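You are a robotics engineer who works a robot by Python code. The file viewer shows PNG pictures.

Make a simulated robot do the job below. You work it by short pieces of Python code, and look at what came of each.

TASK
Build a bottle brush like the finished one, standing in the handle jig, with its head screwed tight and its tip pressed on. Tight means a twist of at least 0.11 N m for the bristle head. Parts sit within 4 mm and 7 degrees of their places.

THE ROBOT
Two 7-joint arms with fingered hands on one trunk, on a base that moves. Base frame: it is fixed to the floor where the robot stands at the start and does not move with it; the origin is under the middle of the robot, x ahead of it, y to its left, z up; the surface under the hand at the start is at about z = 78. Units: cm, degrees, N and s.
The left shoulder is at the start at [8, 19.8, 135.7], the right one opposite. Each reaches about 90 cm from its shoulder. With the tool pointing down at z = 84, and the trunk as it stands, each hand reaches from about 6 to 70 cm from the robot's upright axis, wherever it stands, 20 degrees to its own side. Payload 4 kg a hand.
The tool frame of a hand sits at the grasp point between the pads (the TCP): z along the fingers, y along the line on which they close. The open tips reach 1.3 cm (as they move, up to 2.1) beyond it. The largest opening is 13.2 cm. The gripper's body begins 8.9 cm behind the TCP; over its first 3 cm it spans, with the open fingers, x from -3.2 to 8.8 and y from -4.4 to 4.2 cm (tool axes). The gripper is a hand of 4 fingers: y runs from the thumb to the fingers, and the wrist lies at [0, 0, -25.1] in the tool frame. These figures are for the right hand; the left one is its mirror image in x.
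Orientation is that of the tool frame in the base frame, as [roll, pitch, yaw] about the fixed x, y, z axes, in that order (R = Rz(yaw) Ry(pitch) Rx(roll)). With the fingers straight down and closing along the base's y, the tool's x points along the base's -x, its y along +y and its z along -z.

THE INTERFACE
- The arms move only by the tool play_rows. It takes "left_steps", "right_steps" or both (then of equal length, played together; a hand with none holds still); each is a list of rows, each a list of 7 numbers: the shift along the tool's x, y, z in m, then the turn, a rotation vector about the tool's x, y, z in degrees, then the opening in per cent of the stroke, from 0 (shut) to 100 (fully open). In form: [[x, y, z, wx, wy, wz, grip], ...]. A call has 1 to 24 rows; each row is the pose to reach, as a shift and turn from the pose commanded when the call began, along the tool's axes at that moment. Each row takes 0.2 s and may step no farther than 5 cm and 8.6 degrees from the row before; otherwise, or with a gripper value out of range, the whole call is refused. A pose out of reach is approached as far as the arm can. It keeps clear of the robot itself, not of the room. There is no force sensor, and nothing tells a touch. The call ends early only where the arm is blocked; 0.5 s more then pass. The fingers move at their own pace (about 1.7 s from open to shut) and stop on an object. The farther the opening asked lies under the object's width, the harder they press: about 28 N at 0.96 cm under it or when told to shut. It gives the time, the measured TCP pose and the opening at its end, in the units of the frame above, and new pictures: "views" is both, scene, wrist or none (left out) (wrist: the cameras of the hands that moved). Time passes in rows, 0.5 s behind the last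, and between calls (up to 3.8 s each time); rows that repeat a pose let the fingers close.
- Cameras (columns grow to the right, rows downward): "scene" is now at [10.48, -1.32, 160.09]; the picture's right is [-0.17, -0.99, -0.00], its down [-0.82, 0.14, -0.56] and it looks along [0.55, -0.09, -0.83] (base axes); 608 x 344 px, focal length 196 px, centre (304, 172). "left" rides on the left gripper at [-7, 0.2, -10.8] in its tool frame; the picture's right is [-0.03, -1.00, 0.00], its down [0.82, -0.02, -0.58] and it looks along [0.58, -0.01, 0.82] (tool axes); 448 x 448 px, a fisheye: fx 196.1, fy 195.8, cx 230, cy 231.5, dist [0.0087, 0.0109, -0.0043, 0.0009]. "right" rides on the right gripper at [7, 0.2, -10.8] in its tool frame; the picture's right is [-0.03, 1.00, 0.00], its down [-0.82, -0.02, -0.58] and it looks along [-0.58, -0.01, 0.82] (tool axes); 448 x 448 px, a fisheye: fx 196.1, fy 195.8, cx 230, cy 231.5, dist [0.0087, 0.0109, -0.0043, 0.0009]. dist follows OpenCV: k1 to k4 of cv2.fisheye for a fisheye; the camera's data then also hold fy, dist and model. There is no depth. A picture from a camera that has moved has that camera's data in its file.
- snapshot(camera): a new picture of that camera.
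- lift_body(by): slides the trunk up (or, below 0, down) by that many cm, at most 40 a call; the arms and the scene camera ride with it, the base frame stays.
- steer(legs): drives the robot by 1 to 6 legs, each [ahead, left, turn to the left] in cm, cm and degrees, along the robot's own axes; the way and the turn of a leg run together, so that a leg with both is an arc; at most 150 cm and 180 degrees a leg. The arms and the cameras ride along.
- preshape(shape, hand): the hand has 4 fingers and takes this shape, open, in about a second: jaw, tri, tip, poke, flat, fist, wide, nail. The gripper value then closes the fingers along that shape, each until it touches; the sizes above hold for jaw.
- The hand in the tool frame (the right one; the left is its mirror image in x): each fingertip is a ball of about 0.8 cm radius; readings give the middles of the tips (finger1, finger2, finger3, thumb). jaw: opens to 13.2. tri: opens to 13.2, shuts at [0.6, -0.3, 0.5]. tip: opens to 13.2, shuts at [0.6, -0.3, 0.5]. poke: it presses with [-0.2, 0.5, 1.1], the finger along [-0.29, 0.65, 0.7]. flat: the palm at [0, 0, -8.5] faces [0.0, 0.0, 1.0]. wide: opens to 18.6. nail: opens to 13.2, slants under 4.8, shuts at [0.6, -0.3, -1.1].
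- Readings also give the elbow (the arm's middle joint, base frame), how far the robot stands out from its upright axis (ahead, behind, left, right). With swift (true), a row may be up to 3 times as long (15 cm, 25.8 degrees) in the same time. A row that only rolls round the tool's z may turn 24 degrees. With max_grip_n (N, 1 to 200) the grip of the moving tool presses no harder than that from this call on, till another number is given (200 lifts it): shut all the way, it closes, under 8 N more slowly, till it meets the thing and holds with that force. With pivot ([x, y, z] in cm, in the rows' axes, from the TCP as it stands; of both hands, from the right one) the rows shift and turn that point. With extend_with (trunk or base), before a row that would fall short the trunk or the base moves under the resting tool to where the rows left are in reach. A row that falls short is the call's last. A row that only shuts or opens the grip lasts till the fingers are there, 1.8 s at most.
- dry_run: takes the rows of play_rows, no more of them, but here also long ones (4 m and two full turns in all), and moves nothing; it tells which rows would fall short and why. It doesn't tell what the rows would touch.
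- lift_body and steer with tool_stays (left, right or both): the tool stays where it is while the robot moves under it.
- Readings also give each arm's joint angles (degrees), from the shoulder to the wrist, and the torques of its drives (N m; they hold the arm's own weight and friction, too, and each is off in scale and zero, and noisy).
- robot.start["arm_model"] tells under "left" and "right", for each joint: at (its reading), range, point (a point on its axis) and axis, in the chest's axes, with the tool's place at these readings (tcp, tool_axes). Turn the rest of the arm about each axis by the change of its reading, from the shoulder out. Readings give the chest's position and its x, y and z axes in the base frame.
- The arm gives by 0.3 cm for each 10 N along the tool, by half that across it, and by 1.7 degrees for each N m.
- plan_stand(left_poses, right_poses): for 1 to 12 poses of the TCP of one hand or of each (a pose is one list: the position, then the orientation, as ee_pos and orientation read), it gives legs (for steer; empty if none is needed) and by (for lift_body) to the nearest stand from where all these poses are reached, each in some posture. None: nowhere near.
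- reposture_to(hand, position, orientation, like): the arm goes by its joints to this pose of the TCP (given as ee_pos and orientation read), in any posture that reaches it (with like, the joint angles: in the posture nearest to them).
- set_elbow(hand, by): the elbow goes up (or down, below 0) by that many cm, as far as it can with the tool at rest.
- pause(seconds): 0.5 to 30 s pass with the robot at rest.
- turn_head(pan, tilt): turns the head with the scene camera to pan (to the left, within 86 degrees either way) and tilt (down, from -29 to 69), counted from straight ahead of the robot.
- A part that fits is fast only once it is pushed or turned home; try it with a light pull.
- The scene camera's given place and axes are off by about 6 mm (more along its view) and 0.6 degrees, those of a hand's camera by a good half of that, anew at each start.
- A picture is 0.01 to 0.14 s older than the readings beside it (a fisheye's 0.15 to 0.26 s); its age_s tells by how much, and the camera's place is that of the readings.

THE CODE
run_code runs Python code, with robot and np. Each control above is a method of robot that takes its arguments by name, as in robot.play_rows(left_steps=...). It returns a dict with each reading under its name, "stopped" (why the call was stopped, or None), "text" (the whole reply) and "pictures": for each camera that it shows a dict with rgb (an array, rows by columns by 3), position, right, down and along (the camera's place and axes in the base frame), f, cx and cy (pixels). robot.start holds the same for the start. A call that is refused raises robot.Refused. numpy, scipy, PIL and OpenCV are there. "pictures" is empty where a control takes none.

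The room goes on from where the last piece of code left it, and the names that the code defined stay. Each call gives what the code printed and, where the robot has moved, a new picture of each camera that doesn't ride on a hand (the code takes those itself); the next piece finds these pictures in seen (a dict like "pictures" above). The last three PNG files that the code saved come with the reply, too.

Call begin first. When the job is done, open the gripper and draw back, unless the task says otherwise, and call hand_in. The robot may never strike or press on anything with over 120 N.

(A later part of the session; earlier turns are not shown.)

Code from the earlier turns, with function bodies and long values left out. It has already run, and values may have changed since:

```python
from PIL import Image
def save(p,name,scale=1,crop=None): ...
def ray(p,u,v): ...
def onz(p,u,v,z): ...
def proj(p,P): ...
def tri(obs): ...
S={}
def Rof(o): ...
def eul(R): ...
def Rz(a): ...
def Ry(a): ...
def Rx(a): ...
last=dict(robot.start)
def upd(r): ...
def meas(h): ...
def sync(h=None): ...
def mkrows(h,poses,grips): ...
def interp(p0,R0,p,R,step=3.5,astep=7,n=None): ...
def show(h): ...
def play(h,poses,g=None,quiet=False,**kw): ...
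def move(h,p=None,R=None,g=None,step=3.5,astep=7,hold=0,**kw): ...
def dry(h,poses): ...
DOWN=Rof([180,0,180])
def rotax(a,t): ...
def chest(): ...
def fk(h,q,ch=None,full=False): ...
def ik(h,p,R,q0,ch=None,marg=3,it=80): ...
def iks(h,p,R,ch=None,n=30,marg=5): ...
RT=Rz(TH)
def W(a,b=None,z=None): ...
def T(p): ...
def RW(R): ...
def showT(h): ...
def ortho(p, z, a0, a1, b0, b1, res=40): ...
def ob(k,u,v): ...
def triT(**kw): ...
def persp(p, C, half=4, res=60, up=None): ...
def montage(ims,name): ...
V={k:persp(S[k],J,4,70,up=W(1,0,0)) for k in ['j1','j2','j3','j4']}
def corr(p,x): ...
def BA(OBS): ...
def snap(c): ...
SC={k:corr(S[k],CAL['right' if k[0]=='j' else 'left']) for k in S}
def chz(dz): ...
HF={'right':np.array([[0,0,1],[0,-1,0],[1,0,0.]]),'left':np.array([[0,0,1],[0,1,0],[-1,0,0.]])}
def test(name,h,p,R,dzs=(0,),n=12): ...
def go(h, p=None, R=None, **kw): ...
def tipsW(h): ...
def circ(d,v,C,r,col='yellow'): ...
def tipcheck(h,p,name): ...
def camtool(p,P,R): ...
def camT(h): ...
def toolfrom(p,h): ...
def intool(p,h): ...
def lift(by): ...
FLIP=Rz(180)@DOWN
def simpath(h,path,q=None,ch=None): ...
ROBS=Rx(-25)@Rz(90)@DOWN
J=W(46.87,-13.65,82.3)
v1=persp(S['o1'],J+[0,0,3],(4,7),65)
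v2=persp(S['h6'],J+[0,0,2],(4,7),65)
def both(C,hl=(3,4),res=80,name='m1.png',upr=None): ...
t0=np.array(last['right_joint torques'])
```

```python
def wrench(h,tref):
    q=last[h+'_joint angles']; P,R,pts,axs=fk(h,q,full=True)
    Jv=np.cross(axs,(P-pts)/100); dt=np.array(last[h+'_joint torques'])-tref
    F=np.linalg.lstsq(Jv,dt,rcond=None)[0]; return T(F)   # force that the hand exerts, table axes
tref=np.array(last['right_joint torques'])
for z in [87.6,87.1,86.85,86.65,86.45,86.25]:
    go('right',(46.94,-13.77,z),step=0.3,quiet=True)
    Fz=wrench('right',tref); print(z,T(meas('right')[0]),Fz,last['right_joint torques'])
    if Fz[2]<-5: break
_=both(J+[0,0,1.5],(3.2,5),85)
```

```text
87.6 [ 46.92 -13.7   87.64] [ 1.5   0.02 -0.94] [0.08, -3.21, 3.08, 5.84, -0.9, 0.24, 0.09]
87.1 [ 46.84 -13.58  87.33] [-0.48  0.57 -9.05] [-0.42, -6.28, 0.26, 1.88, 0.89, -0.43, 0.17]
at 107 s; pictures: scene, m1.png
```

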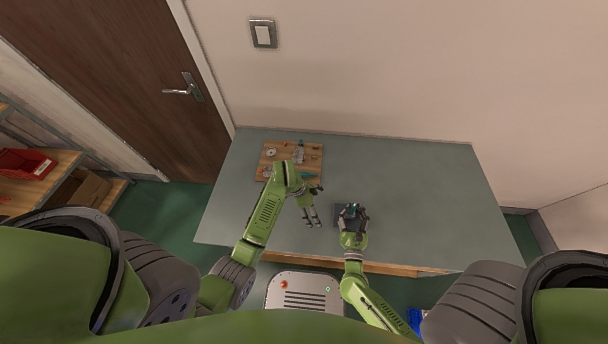

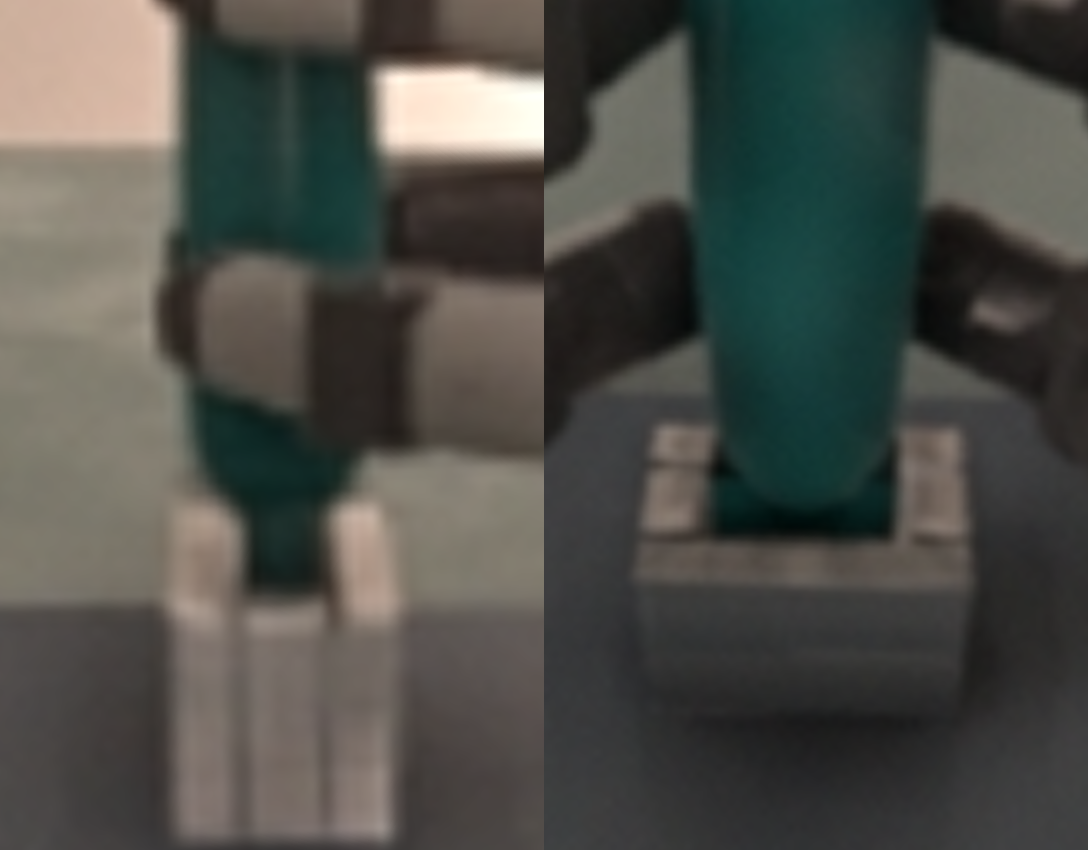

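```python
def vob(k,u,v):
    P=V[k]['position']+10*ray(V[k],u,v); return (SC[k],*proj(S[k],P))
for o in [dict(j2=(225,255),j3=(268,268),k3=(246,255),k1=(192,283)),dict(j2=(362,255),j4=(285,280),k4=(305,278),k1=(335,283))]:
    X,e=tri([vob(k,*uv) for k,uv in o.items()]); print(T(X),np.ravel(e))
pr=snap('right'); P,R=toolfrom(pr,'right'); print(T(P))
save(pr,'right.png',4,(100,100,360,360))
```

```text
[ 46.88 -12.57  79.88] [ 0.4 -0.5  0.4  0.7  0.7 -0.4 -0.4 -1.5]
[ 46.88 -14.83  79.52] [ 0.8 -0.4 -0.9  0.7 -0.4 -0.4 -0.7 -1.3]
[ 46.9  -13.52  87.39]
at 107 s; pictures: right.png
```

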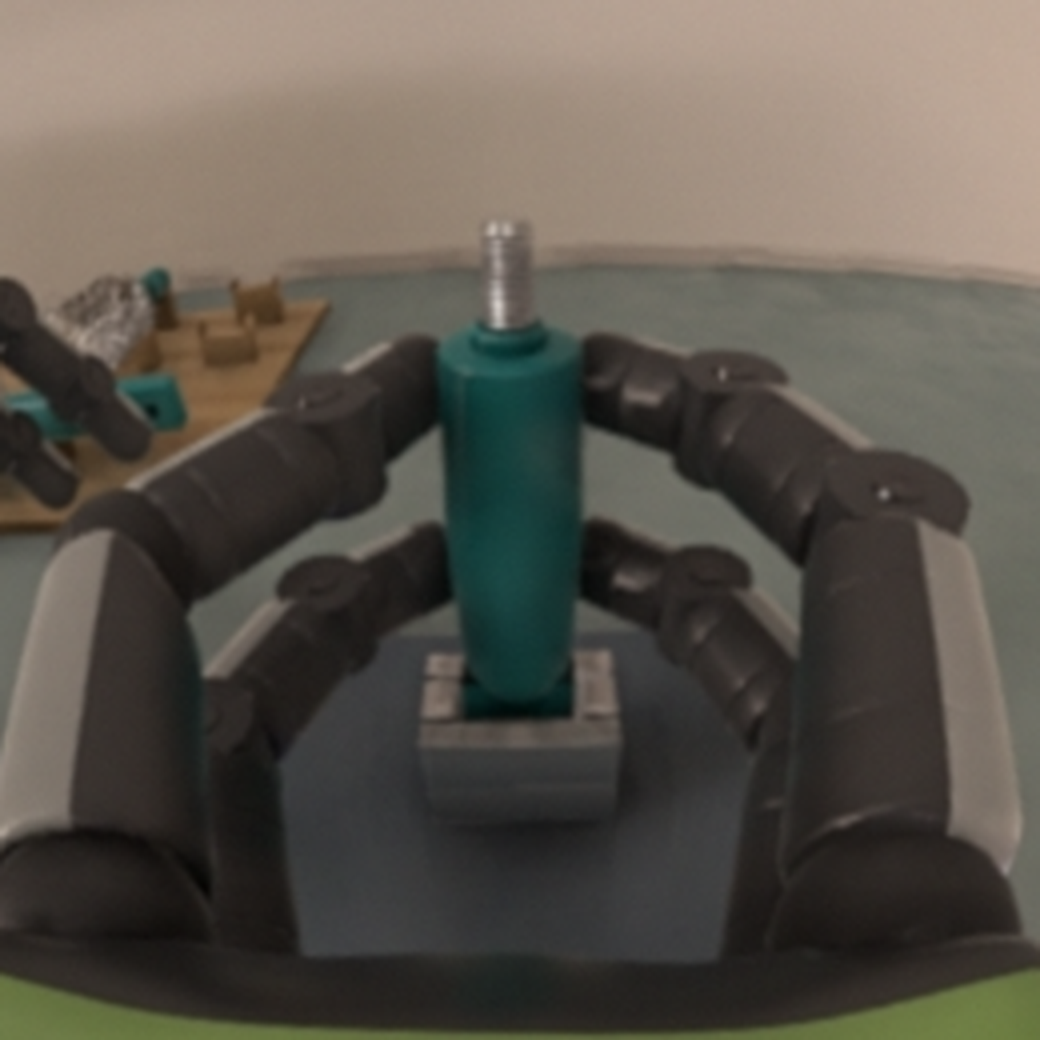

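```python
for z in [86.9,86.75,87.3]:
    go('right',(46.94,-13.68,z),step=0.3,quiet=True)
    Fz=wrench('right',tref); print(z,T(meas('right')[0]),Fz,last['right_joint torques'])
    if z==86.75: _=both(J+[0,0,1.5],(3.2,5),85)
```

```text
86.9 [ 46.79 -13.47  87.33] [ -3.55   2.58 -11.32] [-1.23, -7.22, -1.16, 1.07, 1.4, -1.12, 0.18]
86.75 [ 46.84 -13.48  87.32] [ -2.19   0.08 -12.29] [-0.14, -8.21, -1.11, 0.26, 1.76, -1.13, 0.23]
87.3 [ 46.85 -13.48  87.38] [-1.95  1.87 -3.79] [-0.89, -4.99, 2.23, 4.22, 0.01, -0.28, 0.13]
at 108 s; pictures: scene, m1.png
```

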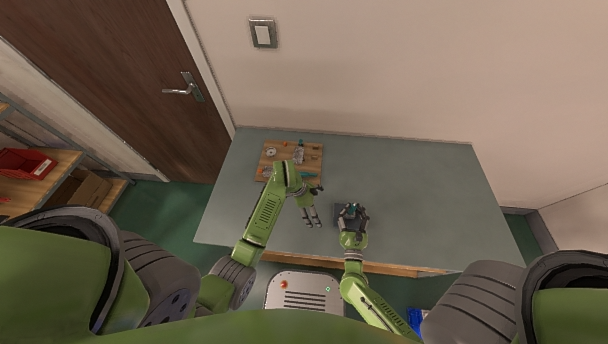

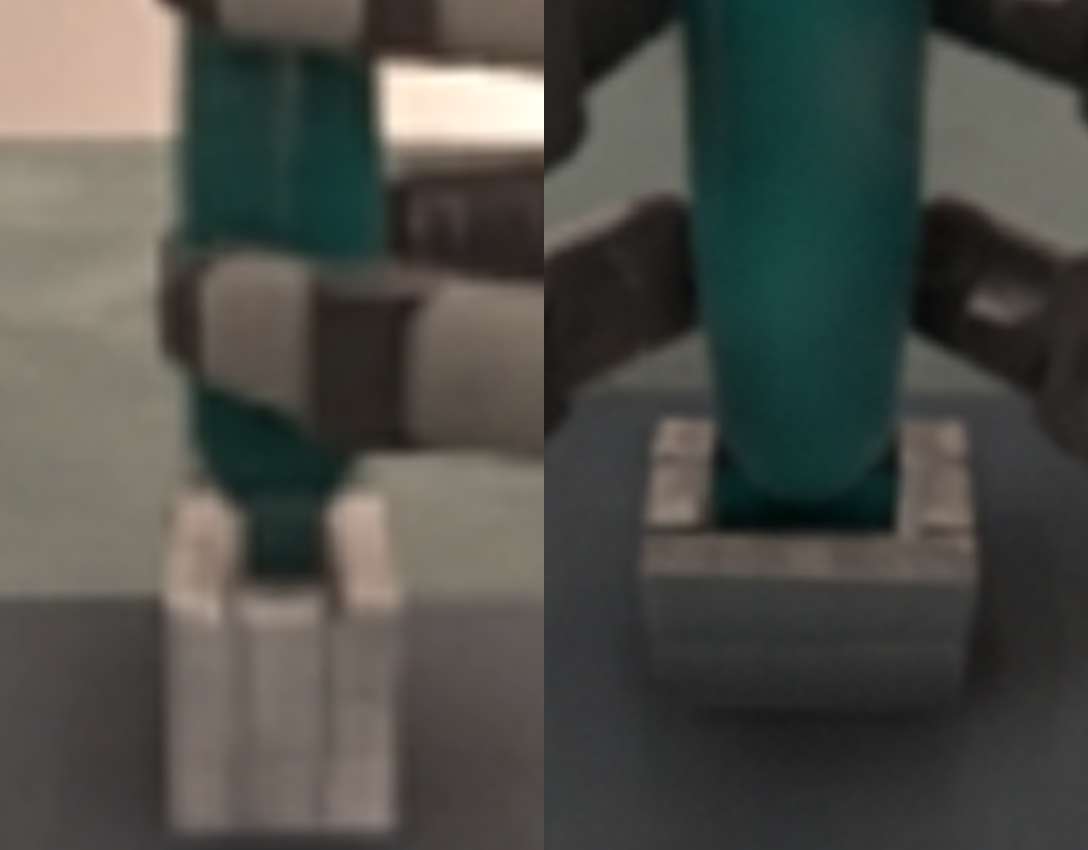

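```python
move('right',g=45,hold=2)
go('right',(43,-13.68,87.5),step=1.5)
S['h7']=snap('right'); S['o2']=snap('left')
v1=persp(S['o2'],J+[0,0,4],(4,8),60); v2=persp(S['h7'],J+[0,0,5],(4,8),60); montage([v1,v2],'m1.png')
```

```text
right t 110.3 pos [ 39.77 -28.16  87.33] ori [ -62.7  -89.8 -137.6] open 5.91 err [0.04 0.33 0.03] [ 0.14 -0.15 -0.3 ] q [-41.8, -46.4, 13.9, 96.8, 49.6, 56.6, 20.5]
right t 111.5 pos [ 36.1  -26.87  87.37] ori [ -78.1  -89.7 -122.1] open 5.9 err [ 0.09  0.32 -0.13] [ 0.25 -0.16 -0.2 ] q [-70.0, -49.8, 14.1, 97.8, 55.3, 86.9, 4.1]
at 111 s; pictures: scene, m1.png
```

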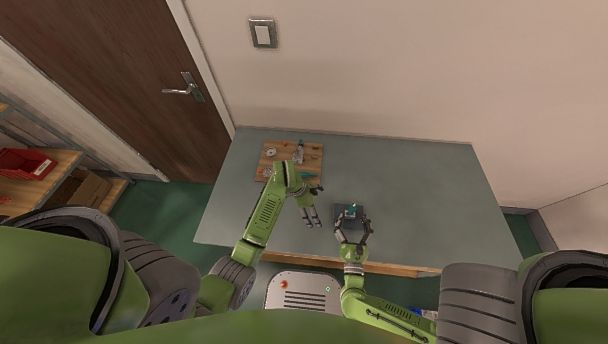

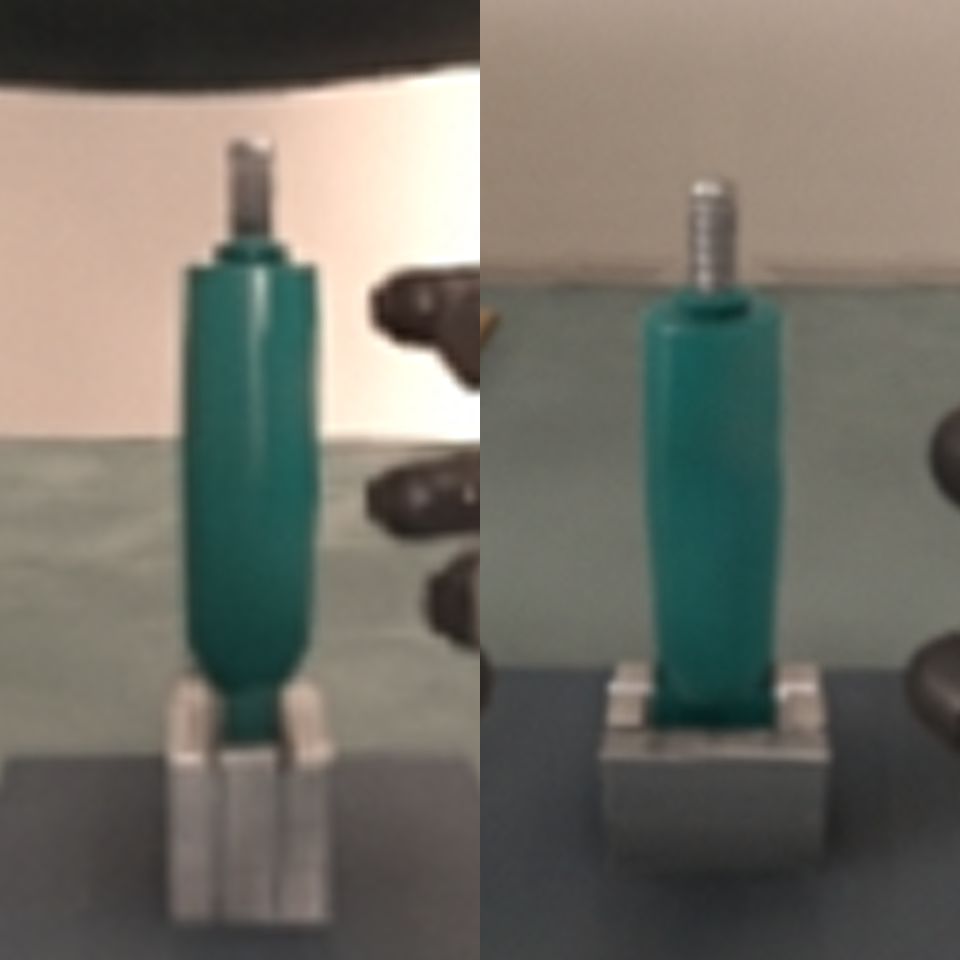

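```python
for n,(a,b) in dict(top=((251,140),(713-480,184)),boss=((252,240),(715-480,296)),sh=((251,266),(713-480,314))).items():
    X,e=tri([(v1,*a),(v2,*b)]); print(n,T(X),np.ravel(e))
path=[(W(43.5,-13.7,98),RW(HF['right'])),(W(50,-20,98),RW(HF['right'])),(W(48,-24,98),RW(Rz(30)@HF['right'])),(W(44,-22,98),RW(Rz(55)@HF['right'])),(W(44.5,-17,87),RW(Rz(55)@HF['right']))]
simpath('right',path); dry('right',path)
```

```text
top [ 46.72 -13.56  91.97] [-1.5 -9.3  0.4 10.6]
boss [ 46.71 -13.57  90.36] [-2.  -6.9 -0.2  7.7]
sh [ 46.75 -13.53  90.01] [ -3.2 -10.6  -0.5  11.7]
[-61. -63.  21. 118.  62.  73.  -4.] 0.01 elbow [  9. -31. 124.] [  5. -39. 109.] wrist [ 18. -14.  98.]
[ 11. -53.  17. 118. -59.  16. 140.] 0.02 elbow [  3. -16. 121.] [ -4. -14. 106.] wrist [ 25. -20.  98.]
[  61.  -40.   32.   98. -126.  110.  144.] 0.02 elbow [ 11.  -9. 119.] [ 11. -10. 102.] wrist [ 26. -37.  98.]
[  61.  -25.   28.   91. -155.  156.  117.] 0.02 elbow [ 12. -12. 116.] [ 15. -16. 100.] wrist [ 30. -43.  98.]
[  54.  -23.   19.   78. -148.  138.  110.] 0.0 elbow [ 12. -13. 116.] [ 13. -15.  99.] wrist [ 30. -38.  87.]
right hand would fall short: row 2, 3, 4, 5 (row 2: the arm can't take that pose from this posture; short by 2.9 cm and 0.0 degrees; another posture of the arm reaches the last pose; with extend_with the robot looks for a place from which the rows are in reach)
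right fingertips at the last pose, as now bent (base frame): [[39.0, -33.4, 88.8], [39.0, -33.4, 85.2], [34.6, -27.3, 85.2], [34.6, -27.2, 88.9]]
at 111 s; pictures: scene
```

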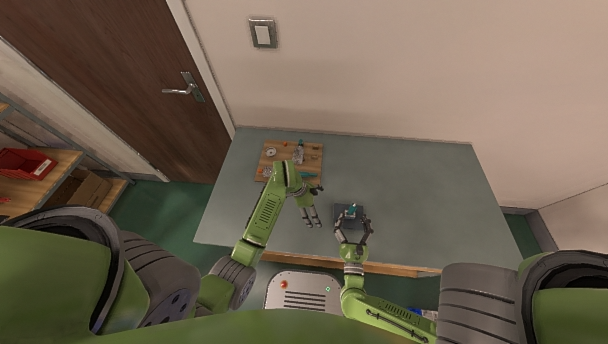

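```python
go('left',(50,10,92),Rz(90)@DOWN)
go('right',(43.5,-13.7,97.5),HF['right'],step=2.5)
go('right',(50,-15,98),Rz(-12)@HF['right'],step=2)
go('right',(53,-18,98),Rz(-22)@Ry(-55)@FLIP)
go('right',(58,-22,97),Ry(-20)@FLIP)
go('right',(58,-26,97),Rz(135)@DOWN)
go('right',(52,-28,97),Rx(15)@Rz(90)@DOWN,g=100)
```

```text
left t 112.7 pos [50.36 -7.33 91.7 ] ori [-179.7    0.  -109.3] open 13.2 err [-0.12 -0.15 -0.3 ] [-0.1  -0.28  0.1 ] q [-18.7, -27.8, 72.7, 69.9, 116.1, 152.5, -45.1]
right t 114.1 pos [ 36.77 -27.1   97.51] ori [113.2 -89.7  47. ] open 5.9 err [0.29 0.27 0.01] [-0.22  0.2  -0.4 ] q [-63.6, -58.4, 13.7, 122.5, 62.8, 76.1, -8.2]
right t 115.4 pos [ 42.07 -30.48  98.09] ori [ 27.9 -89.8 120.4] open 5.9 err [-0.11  0.28  0.09] [-0.17 -0.1  -0.3 ] q [-43.4, -47.4, 18.5, 116.2, 70.0, 65.3, -14.4]
right t 117.1 pos [ 44.05 -34.4   97.92] ori [179.7 -54.9 -41.1] open 5.9 err [ 0.04  0.18 -0.08] [-0.06  0.19  0.05] q [-24.7, -47.4, 45.1, 117.6, 115.5, 89.2, -73.4]
right t 118.8 pos [ 47.42 -39.9   97.04] ori [180.  -20.1 -19.7] open 5.9 err [0.02 0.12 0.04] [-0.03 -0.09 -0.3 ] q [6.1, -29.6, 74.2, 79.0, 134.8, 130.3, -142.1]
right t 120.9 pos [ 46.17 -43.58  96.93] ori [179.8  -0.2 -64.8] open 5.9 err [ 0.1   0.21 -0.07] [-0.27  0.09 -0.4 ] q [10.0, -11.9, 81.0, 46.6, 113.2, 155.5, -121.3]
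right t 122.7 pos [ 39.69 -43.55  97.1 ] ori [ 179.8   15.  -109.6] open 13.2 err [-0.06  0.13  0.1 ] [ 0.06  0.18 -0.15] q [24.1, -24.3, 90.2, 46.9, 120.3, 165.0, -92.5]
at 123 s; pictures: scene
```

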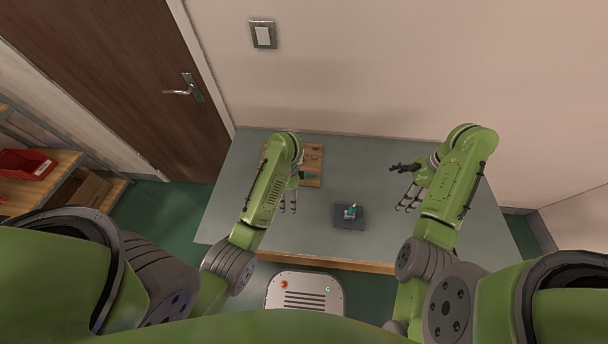

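```python
go('left',(62,20,96),Rz(135)@DOWN)
go('left',(72,23.6,97),FLIP,g=55)
lift(-10.5)
go('left',(76.37,23.63,85),FLIP)
S['g1']=snap('left'); P,R=toolfrom(S['g1'],'left'); print(T(P),eul(RT.T@R),last['left_fingertips'])
save(S['g1'],'left.png',2)
ortho(S['g1'],80.1,71,84,15,29,65).save('o1.png')
```

```text
left t 124.7 pos [65.11 -1.95 96.08] ori [179.9   0.2 -64.4] open 13.2 err [-0.01 -0.22  0.08] [0.14 0.18 0.  ] q [-1.8, -0.9, 66.6, 47.7, 118.4, 149.8, -14.9]
left t 126.7 pos [75.9  -1.65 97.07] ori [-179.8    0.3  -19.6] open 7.21 err [0.15 0.01 0.07] [ 0.29  0.22 -0.2 ] q [2.3, 33.4, 33.1, 43.3, 124.3, 142.1, 31.9]
chest [  8.27   1.6  122.51]
left T pos [72.11 23.61 86.71] T ori [-179.6    0.1   -0.2]
right T pos [ 52.01 -27.96  86.59] T ori [179.8  14.9 -90. ]
left t 129.6 pos [79.82 -3.01 84.95] ori [179.8   0.  -19.2] open 7.22 err [-0.06  0.07 -0.05] [-0.19  0.07  0.2 ] q [2.4, 50.4, 14.1, 36.9, 135.4, 126.5, 43.3]
[76.42 23.63 85.04] [179.81  -0.03   0.44] [[-1.8, 4.42, 0.54], [1.78, 4.38, 0.55], [1.79, -4.44, 0.47], [-1.8, -4.56, 0.59]]
at 130 s; pictures: scene, left.png, o1.png
```

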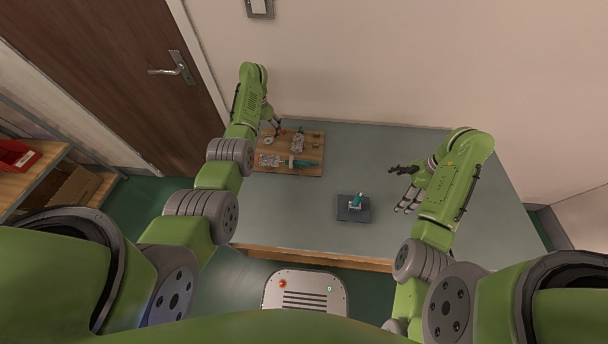

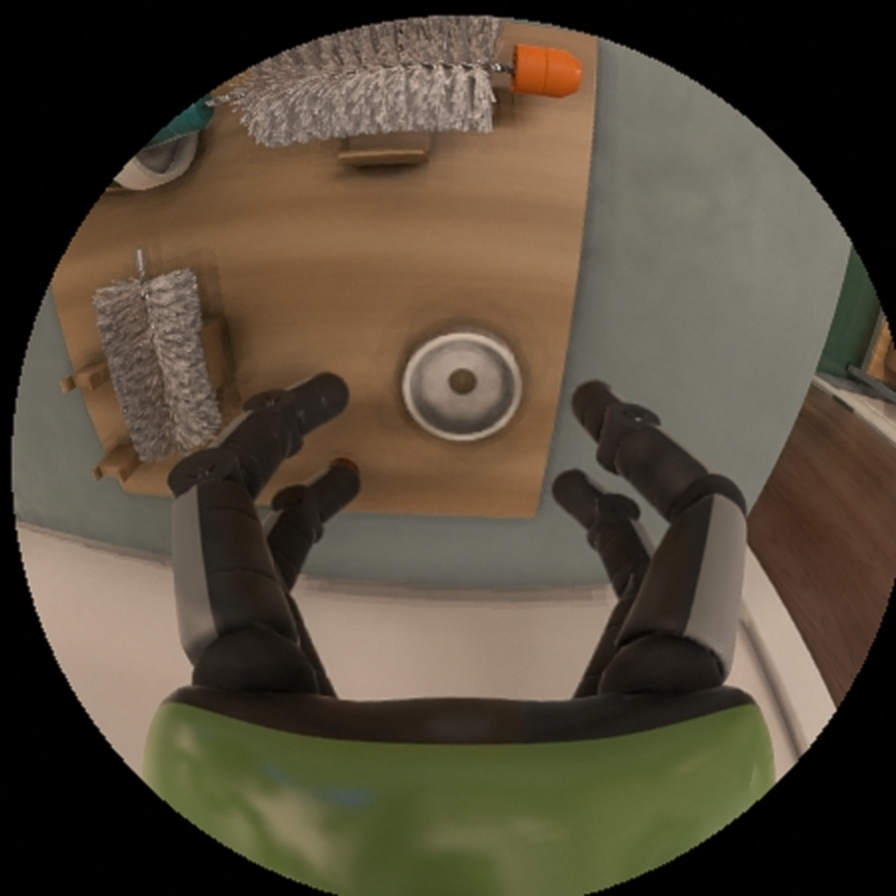

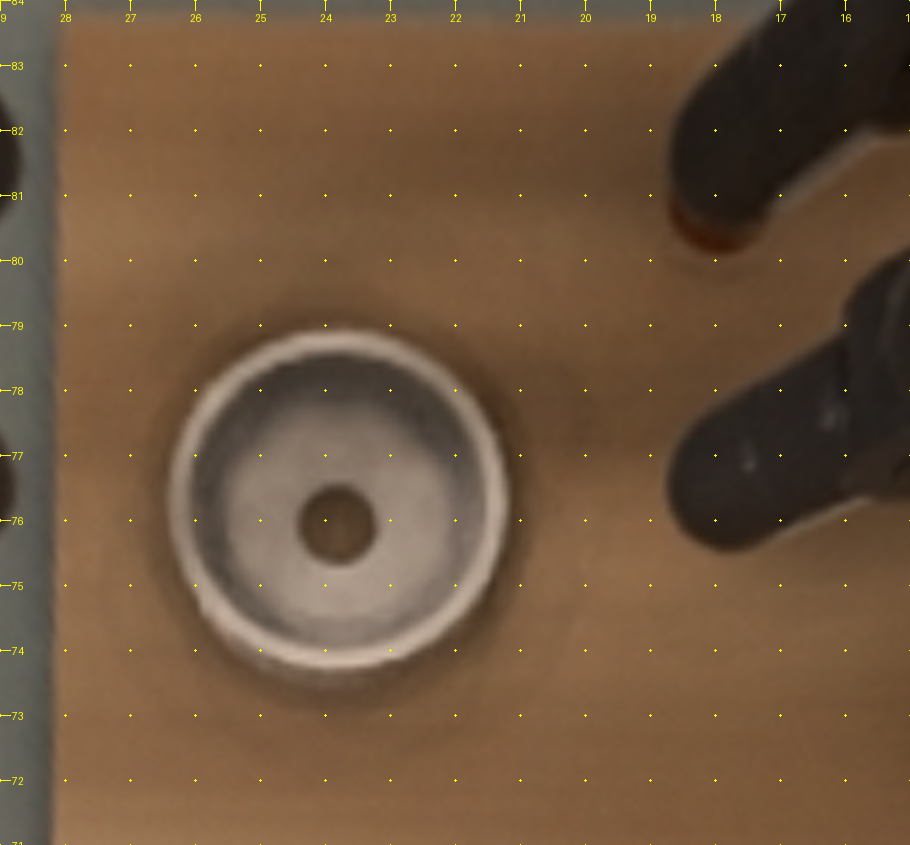

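```python
go('left',(76.3,23.7,81.2),FLIP,step=1.2,g=48)
tref=np.array(last['left_joint torques'])
for z in [80.6,80.25]:
    go('left',(76.3,23.7,z),step=0.3,quiet=True); print(z,T(meas('left')[0]),wrench('left',tref),last['left_fingertips'])
S['g2']=snap('left'); P,R=toolfrom(S['g2'],'left'); print(T(P))
save(S['g2'],'left.png',4,(100,100,360,330))
```

```text
left t 130.9 pos [79.67 -2.88 81.1 ] ori [179.8   0.  -19.2] open 6.3 err [-0.17  0.11 -0.1 ] [-0.19  0.07  0.2 ] q [2.4, 50.8, 8.9, 36.6, 140.1, 118.6, 47.9]
80.6 [76.28 23.67 80.54] [-0.24 -0.06 -0.15] [[-1.8, 3.88, 0.5], [1.86, 3.85, 0.5], [1.78, -3.85, 0.51], [-1.73, -3.96, 0.52]]
80.25 [76.17 23.74 80.17] [-0.83  0.11 -0.2 ] [[-1.8, 3.88, 0.5], [1.86, 3.85, 0.5], [1.78, -3.85, 0.51], [-1.73, -3.96, 0.52]]
[76.2  23.63 80.09]
at 133 s; pictures: scene, left.png
```

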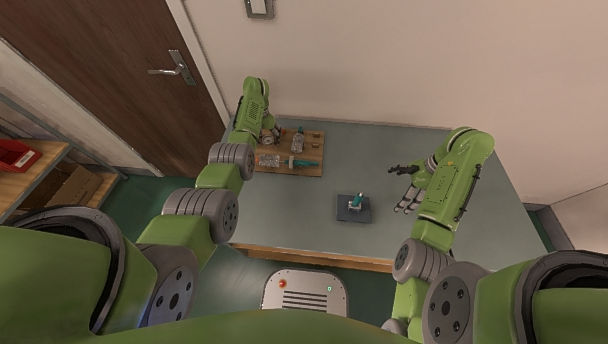

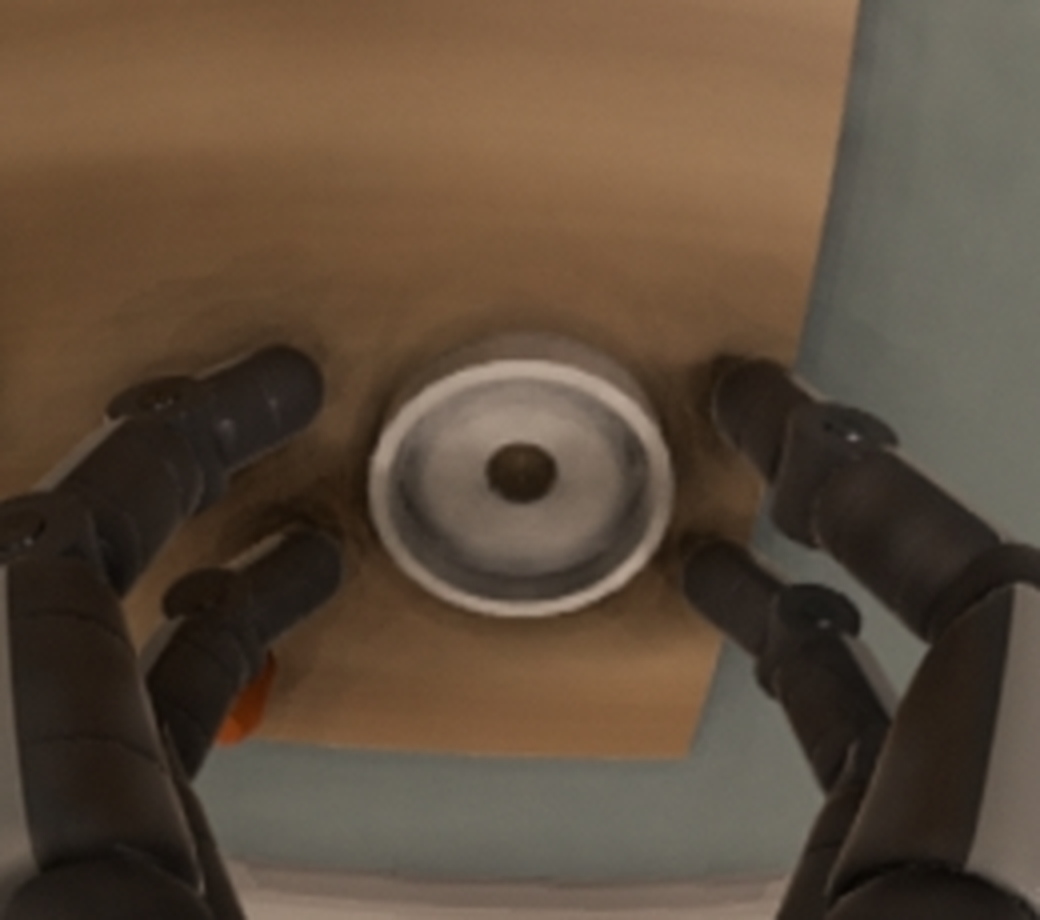

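```python
go('left',(76.4,23.76,80.22),quiet=True)
move('left',g=0,hold=3,max_grip_n=8); print(last['left_fingertips'],wrench('left',tref))
S['g3']=snap('left')
go('left',(76.4,23.76,82.5),step=0.6)
S['g4']=snap('left'); print(last['left_fingertips'])
def crop(p,box,s): 
    im=Image.fromarray(p['rgb']).crop(box); return im.resize((int(im.width*s),int(im.height*s)),Image.LANCZOS)
montage([crop(S[k],(150,150,310,290),4) for k in ['g3','g4']],'m1.png')
```

```text
left t 136.0 pos [79.92 -2.91 80.19] ori [179.8   0.  -19.2] open 3.51 err [-0.03  0.06 -0.03] [-0.19  0.07  0.2 ] q [2.5, 51.9, 7.1, 35.6, 141.6, 116.0, 49.2]
[[-1.85, 2.56, 0.52], [1.8, 2.53, 0.48], [1.84, -2.45, 0.53], [-1.95, -2.44, 0.46]] [-0.78  1.26 -1.81]
left t 137.3 pos [79.81 -2.86 82.49] ori [179.8   0.  -19.2] open 3.5 err [-0.14  0.11 -0.01] [-0.19  0.07  0.2 ] q [2.5, 50.4, 11.0, 37.1, 138.3, 121.8, 46.0]
[[-1.85, 2.56, 0.52], [1.8, 2.53, 0.48], [1.84, -2.45, 0.53], [-1.95, -2.44, 0.46]]
at 137 s; pictures: scene, m1.png
```

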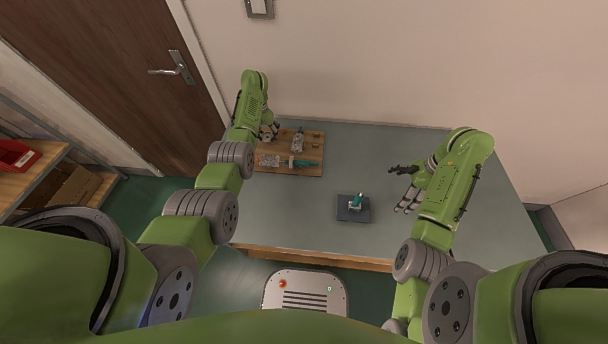

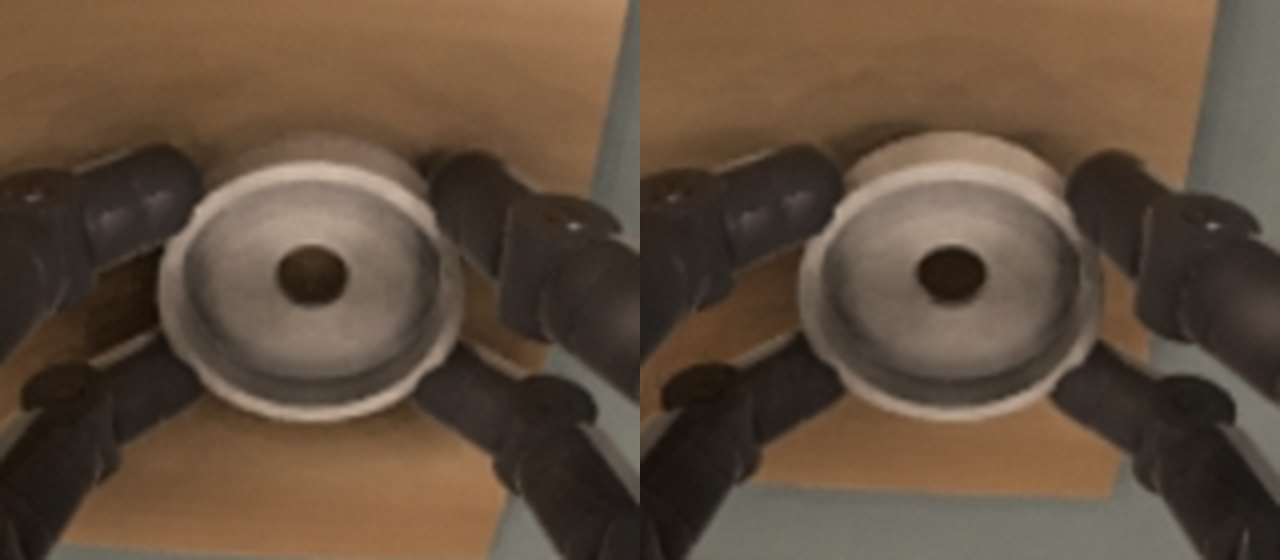

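```python
go('left',(75,23.5,87),step=1.5)
lift(16)
ST=np.array([46.75,-13.58,92.0])
def obsR(az,tilt):
    # right hand, camera underneath, looking along azimuth az, fingers tilted from vertical
    return Rz(az)@Ry(-tilt)@DOWN
for az,tilt in [(90,30),(90,45),(70,45),(55,45),(55,35)]:
    d=np.array([np.cos(np.radians(az)),np.sin(np.radians(az)),0]); p=ST-8*d; p[2]=87
    print(az,tilt); simpath('right',[(W(p),RW(obsR(az,tilt)))])
```

```text
left t 138.7 pos [78.4  -2.59 86.93] ori [179.8   0.  -19.2] open 3.5 err [-0.15  0.16 -0.07] [-0.19  0.07  0.2 ] q [2.3, 43.6, 22.4, 40.9, 129.2, 136.0, 37.0]
chest [  8.19   1.57 138.17]
left T pos [ 74.91  23.53 102.94] T ori [179.8   0.1   0.2]
right T pos [ 52.14 -27.85 102.53] T ori [179.8  14.9 -90.1]
90 30
[ 27. -22.  46.  72. 154. 141. -76.] 0.0 elbow [ 10. -15. 123.] [ 19. -20. 109.] wrist [ 47. -34. 109.]
90 45
[ 35. -15.  45.  60. 159. 148. -87.] 0.0 elbow [ 12. -16. 122.] [ 22. -22. 109.] wrist [ 47. -39. 105.]
70 45
[ 42.  -1. -12. 112. 163. 149. -71.] 0.84 elbow [ 16. -18. 121.] [ 16. -18. 104.] wrist [ 39. -38. 105.]
55 45
[ 46. -12.  -4. 118. 163. 148. -60.] 3.52 elbow [ 14. -16. 122.] [ 13. -15. 105.] wrist [ 34. -37. 107.]
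55 35
[ 36. -15.  -3. 123. 163. 135. -44.] 1.9 elbow [ 12. -16. 122.] [ 11. -14. 105.] wrist [ 36. -32. 109.]
at 141 s; pictures: scene
```

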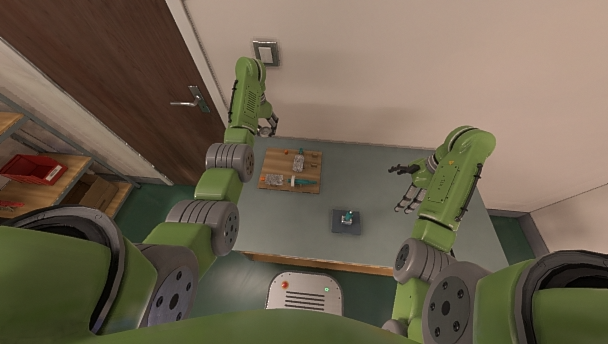

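```python
go('right',(47.5,-25,92),obsR(93,30))
go('right',(47.2,-22.5,88),obsR(93,40))
go('left',(58,5,101),FLIP)
go('left',(46.8,-13.55,100),FLIP)
go('left',(46.8,-13.55,95.5),FLIP,step=1.5)
pl=snap('left'); pr=snap('right'); SW=W(ST)
v1=persp(pl,SW+[0,0,1],(4,4),75); v2=persp(pr,SW+[0,0,1],(4,4),75); montage([v1,v2],'m1.png'); save(pr,'right.png',2)
```

```text
right t 143.1 pos [ 36.51 -39.34  91.89] ori [-179.6   30.1 -106.3] open 13.2 err [ 0.01  0.02 -0.11] [-0.   -0.36 -0.1 ] q [31.3, -26.7, 70.0, 54.1, 147.0, 147.7, -87.2]
right t 144.0 pos [ 37.18 -36.83  88.1 ] ori [ 180.    39.7 -106.3] open 13.2 err [0.13 0.07 0.1 ] [-0.29  0.08  0.1 ] q [32.5, -20.7, 59.3, 50.1, 157.4, 143.4, -86.2]
left t 146.3 pos [ 56.23 -14.38 101.03] ori [-179.9   -0.2  -19.5] open 3.57 err [-0.14  0.17  0.03] [ 0.03 -0.22 -0.1 ] q [-21.2, -2.3, 58.9, 57.4, 117.7, 150.4, 48.9]
left t 148.1 pos [ 39.66 -28.42 100.08] ori [180.   -0.5 -19.5] open 3.58 err [ 0.02 -0.09  0.08] [-0.17 -0.47 -0.1 ] q [-48.5, 5.1, 46.7, 62.8, 116.5, 151.7, 75.1]
left t 149.9 pos [ 39.83 -28.11  95.41] ori [179.8  -0.3 -19.5] open 3.58 err [ 0.19  0.22 -0.09] [-0.29 -0.22 -0.1 ] q [-48.2, 7.1, 35.8, 67.0, 125.0, 141.2, 83.3]
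at 150 s; pictures: scene, m1.png, right.png
```

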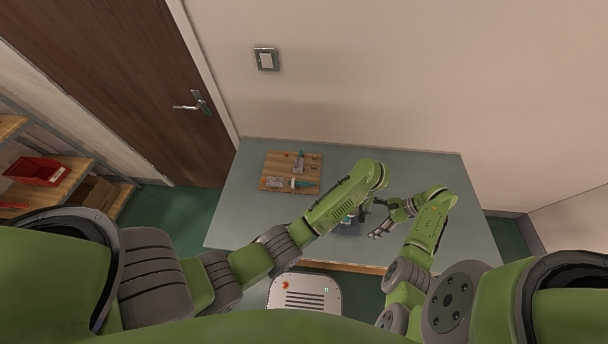

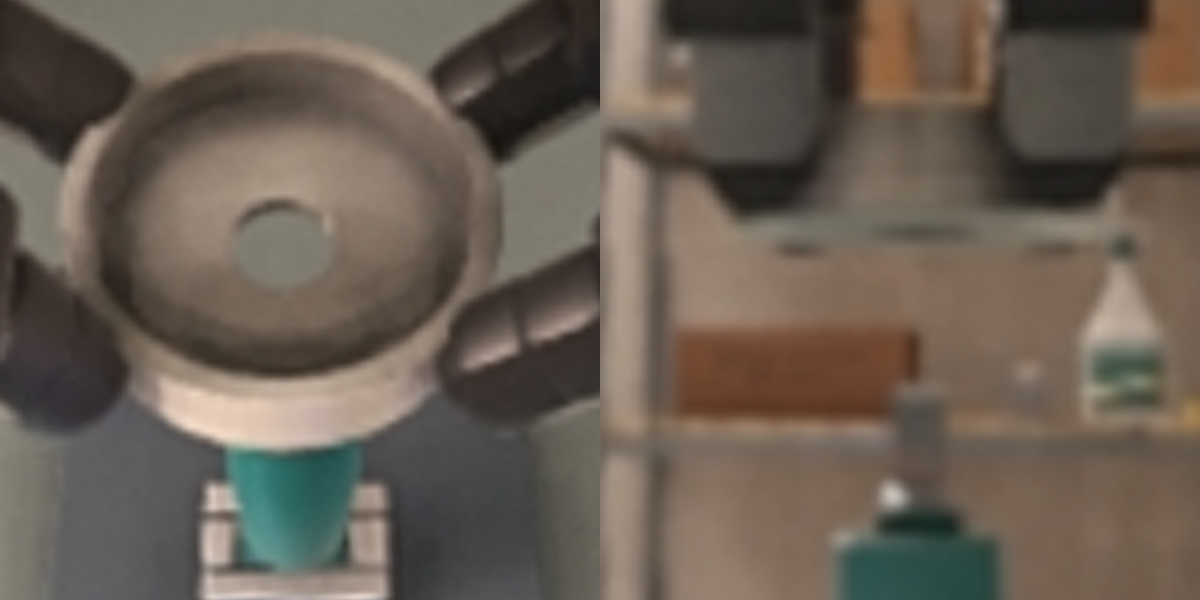

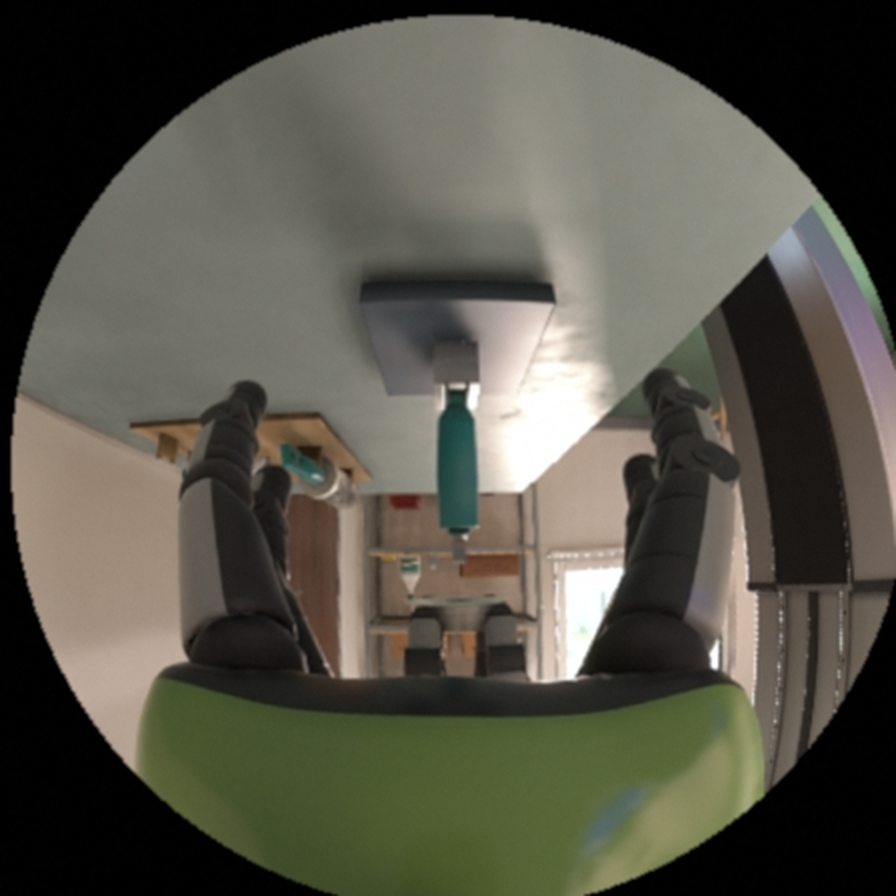

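```python
go('left',(46.82,-13.65,93.55),FLIP,step=0.7)
_=both(SW+[0,0,0],(3.3,3.3),90)
```

```text
left t 150.8 pos [ 39.77 -28.33  93.59] ori [179.9  -0.3 -19.5] open 3.58 err [0.14 0.1  0.04] [-0.19 -0.25 -0.1 ] q [-48.5, 8.3, 32.1, 67.2, 128.2, 136.8, 86.8]
at 151 s; pictures: scene, m1.png
```

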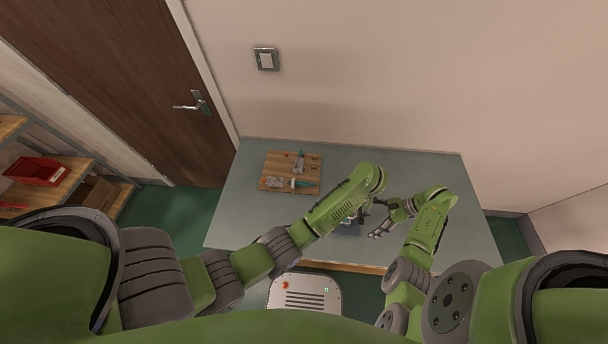

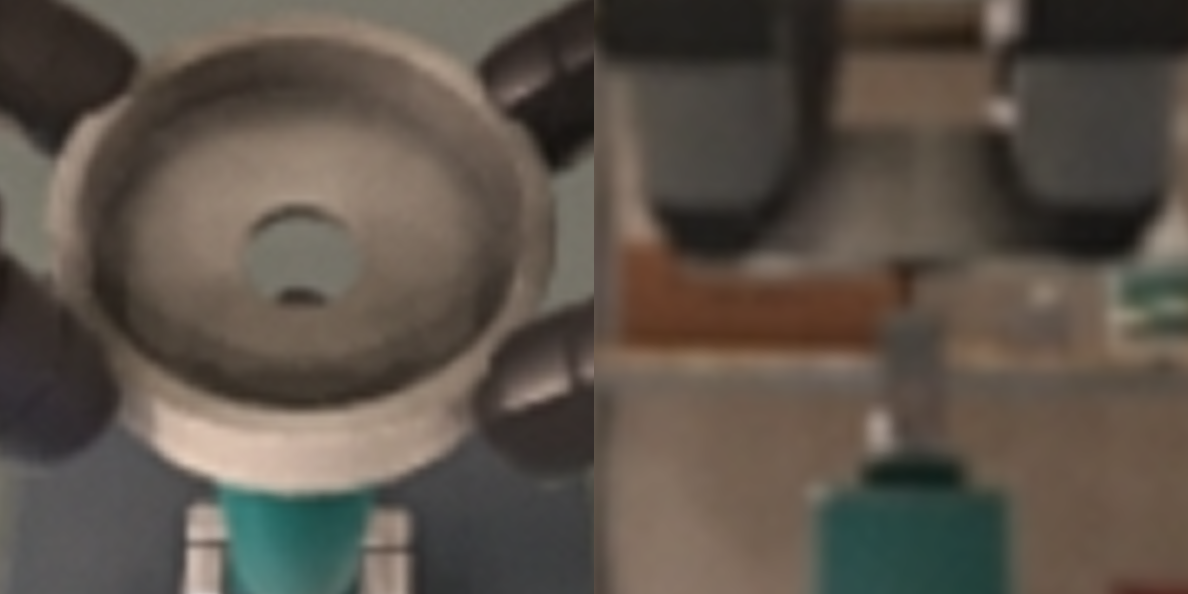

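```python
go('left',(46.77,-13.64,92.6),FLIP,step=0.4); tref=np.array(last['left_joint torques'])
go('left',(46.77,-13.64,91.8),FLIP,step=0.4); print(wrench('left',tref))
_=both(SW+[0,0,-1],(3.3,3.3),90)
```

```text
left t 151.9 pos [ 39.68 -28.4   92.63] ori [179.8  -0.3 -19.5] open 3.58 err [0.1  0.   0.03] [-0.29 -0.22 -0.1 ] q [-48.6, 8.9, 30.3, 67.2, 130.0, 134.3, 88.6]
left t 152.7 pos [ 39.55 -28.42  91.81] ori [179.8  -0.3 -19.5] open 3.58 err [-0.03 -0.02  0.01] [-0.29 -0.22 -0.1 ] q [-48.7, 9.1, 29.0, 67.3, 131.2, 132.5, 90.0]
[-0.05 -0.12 -0.3 ]
at 153 s; pictures: scene, m1.png
```

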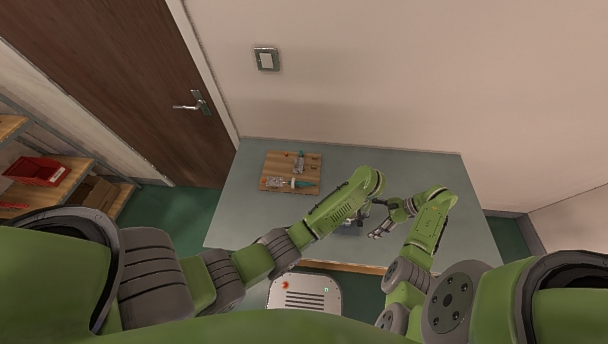

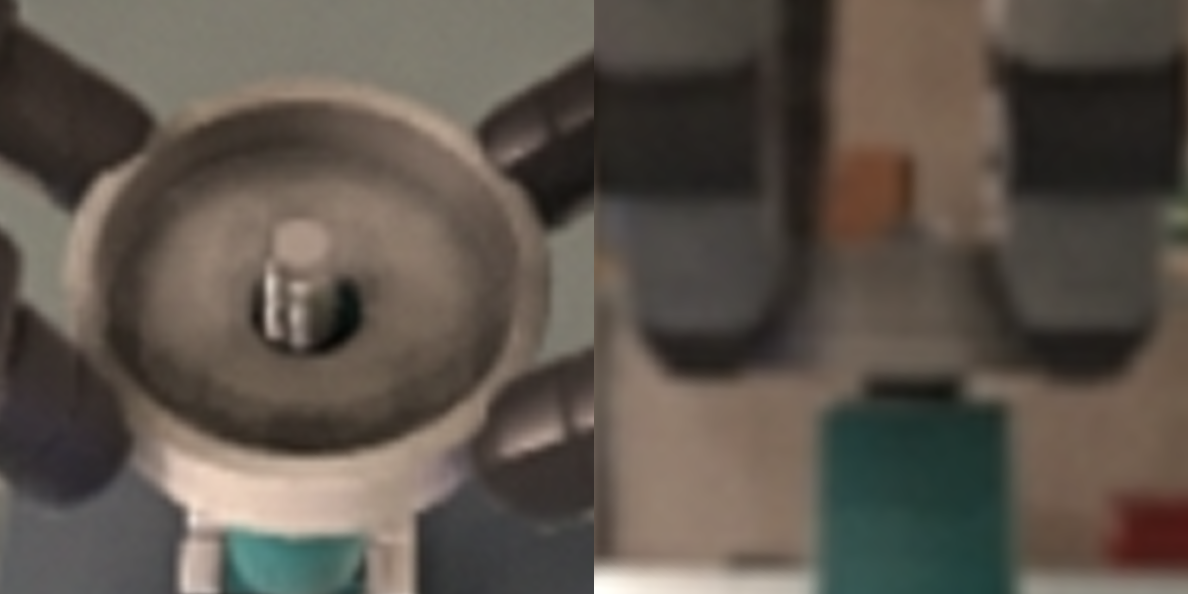

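```python
go('left',(46.67,-13.58,91.8),FLIP,quiet=True); print(wrench('left',tref))
for z in [91.6,91.45,91.3,91.2]:
    go('left',(46.67,-13.58,z),quiet=True); Fz=wrench('left',tref); print(z,T(meas('left')[0]),Fz)
    if Fz[2]<-2.5: break
_=both(SW+[0,0,-1],(3.3,3.3),90)
```

```text
[-1.65  2.79  2.52]
91.6 [ 46.61 -13.64  91.66] [-0.42  1.42  1.22]
91.45 [ 46.65 -13.67  91.48] [-0.26  1.01  0.16]
91.3 [ 46.72 -13.63  91.61] [ 0.68  0.38 -3.44]
at 155 s; pictures: scene, m1.png
```

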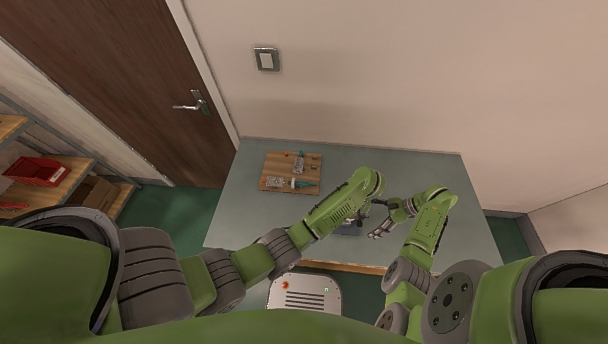

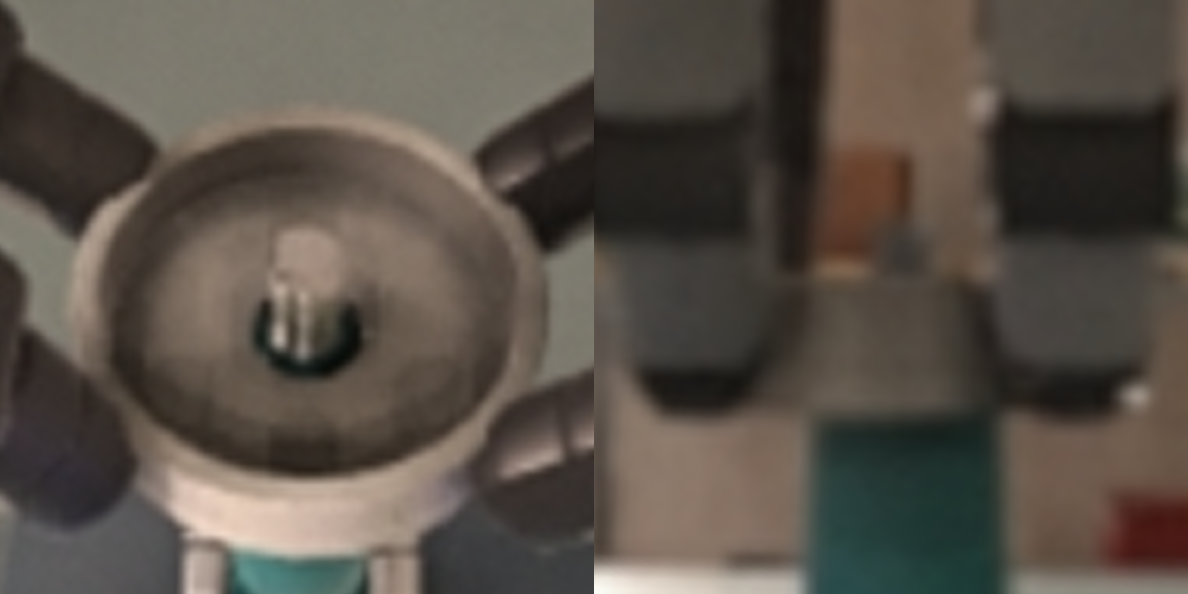

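```python
go('left',(46.7,-13.6,91.42),FLIP,quiet=True)
move('left',g=48,hold=2)
go('left',(46.7,-13.6,97),FLIP,step=1.2)
pl,pr,v1,v2=both(SW+[0,0,-1],(3.5,3.5),85); S['g5l']=pl; S['g5r']=pr
```

```text
left t 156.8 pos [ 39.51 -28.36  91.64] ori [179.8  -0.3 -19.5] open 6.27 err [-0.02 -0.02  0.22] [-0.29 -0.22 -0.1 ] q [-48.6, 9.2, 28.3, 67.2, 131.9, 131.5, 90.5]
left t 158.2 pos [ 39.35 -28.47  97.  ] ori [179.7  -0.3 -19.5] open 6.25 err [-0.18 -0.13  0.  ] [-0.38 -0.18 -0.1 ] q [-48.8, 7.1, 38.2, 66.6, 122.0, 145.1, 80.8]
at 158 s; pictures: scene, m1.png
```

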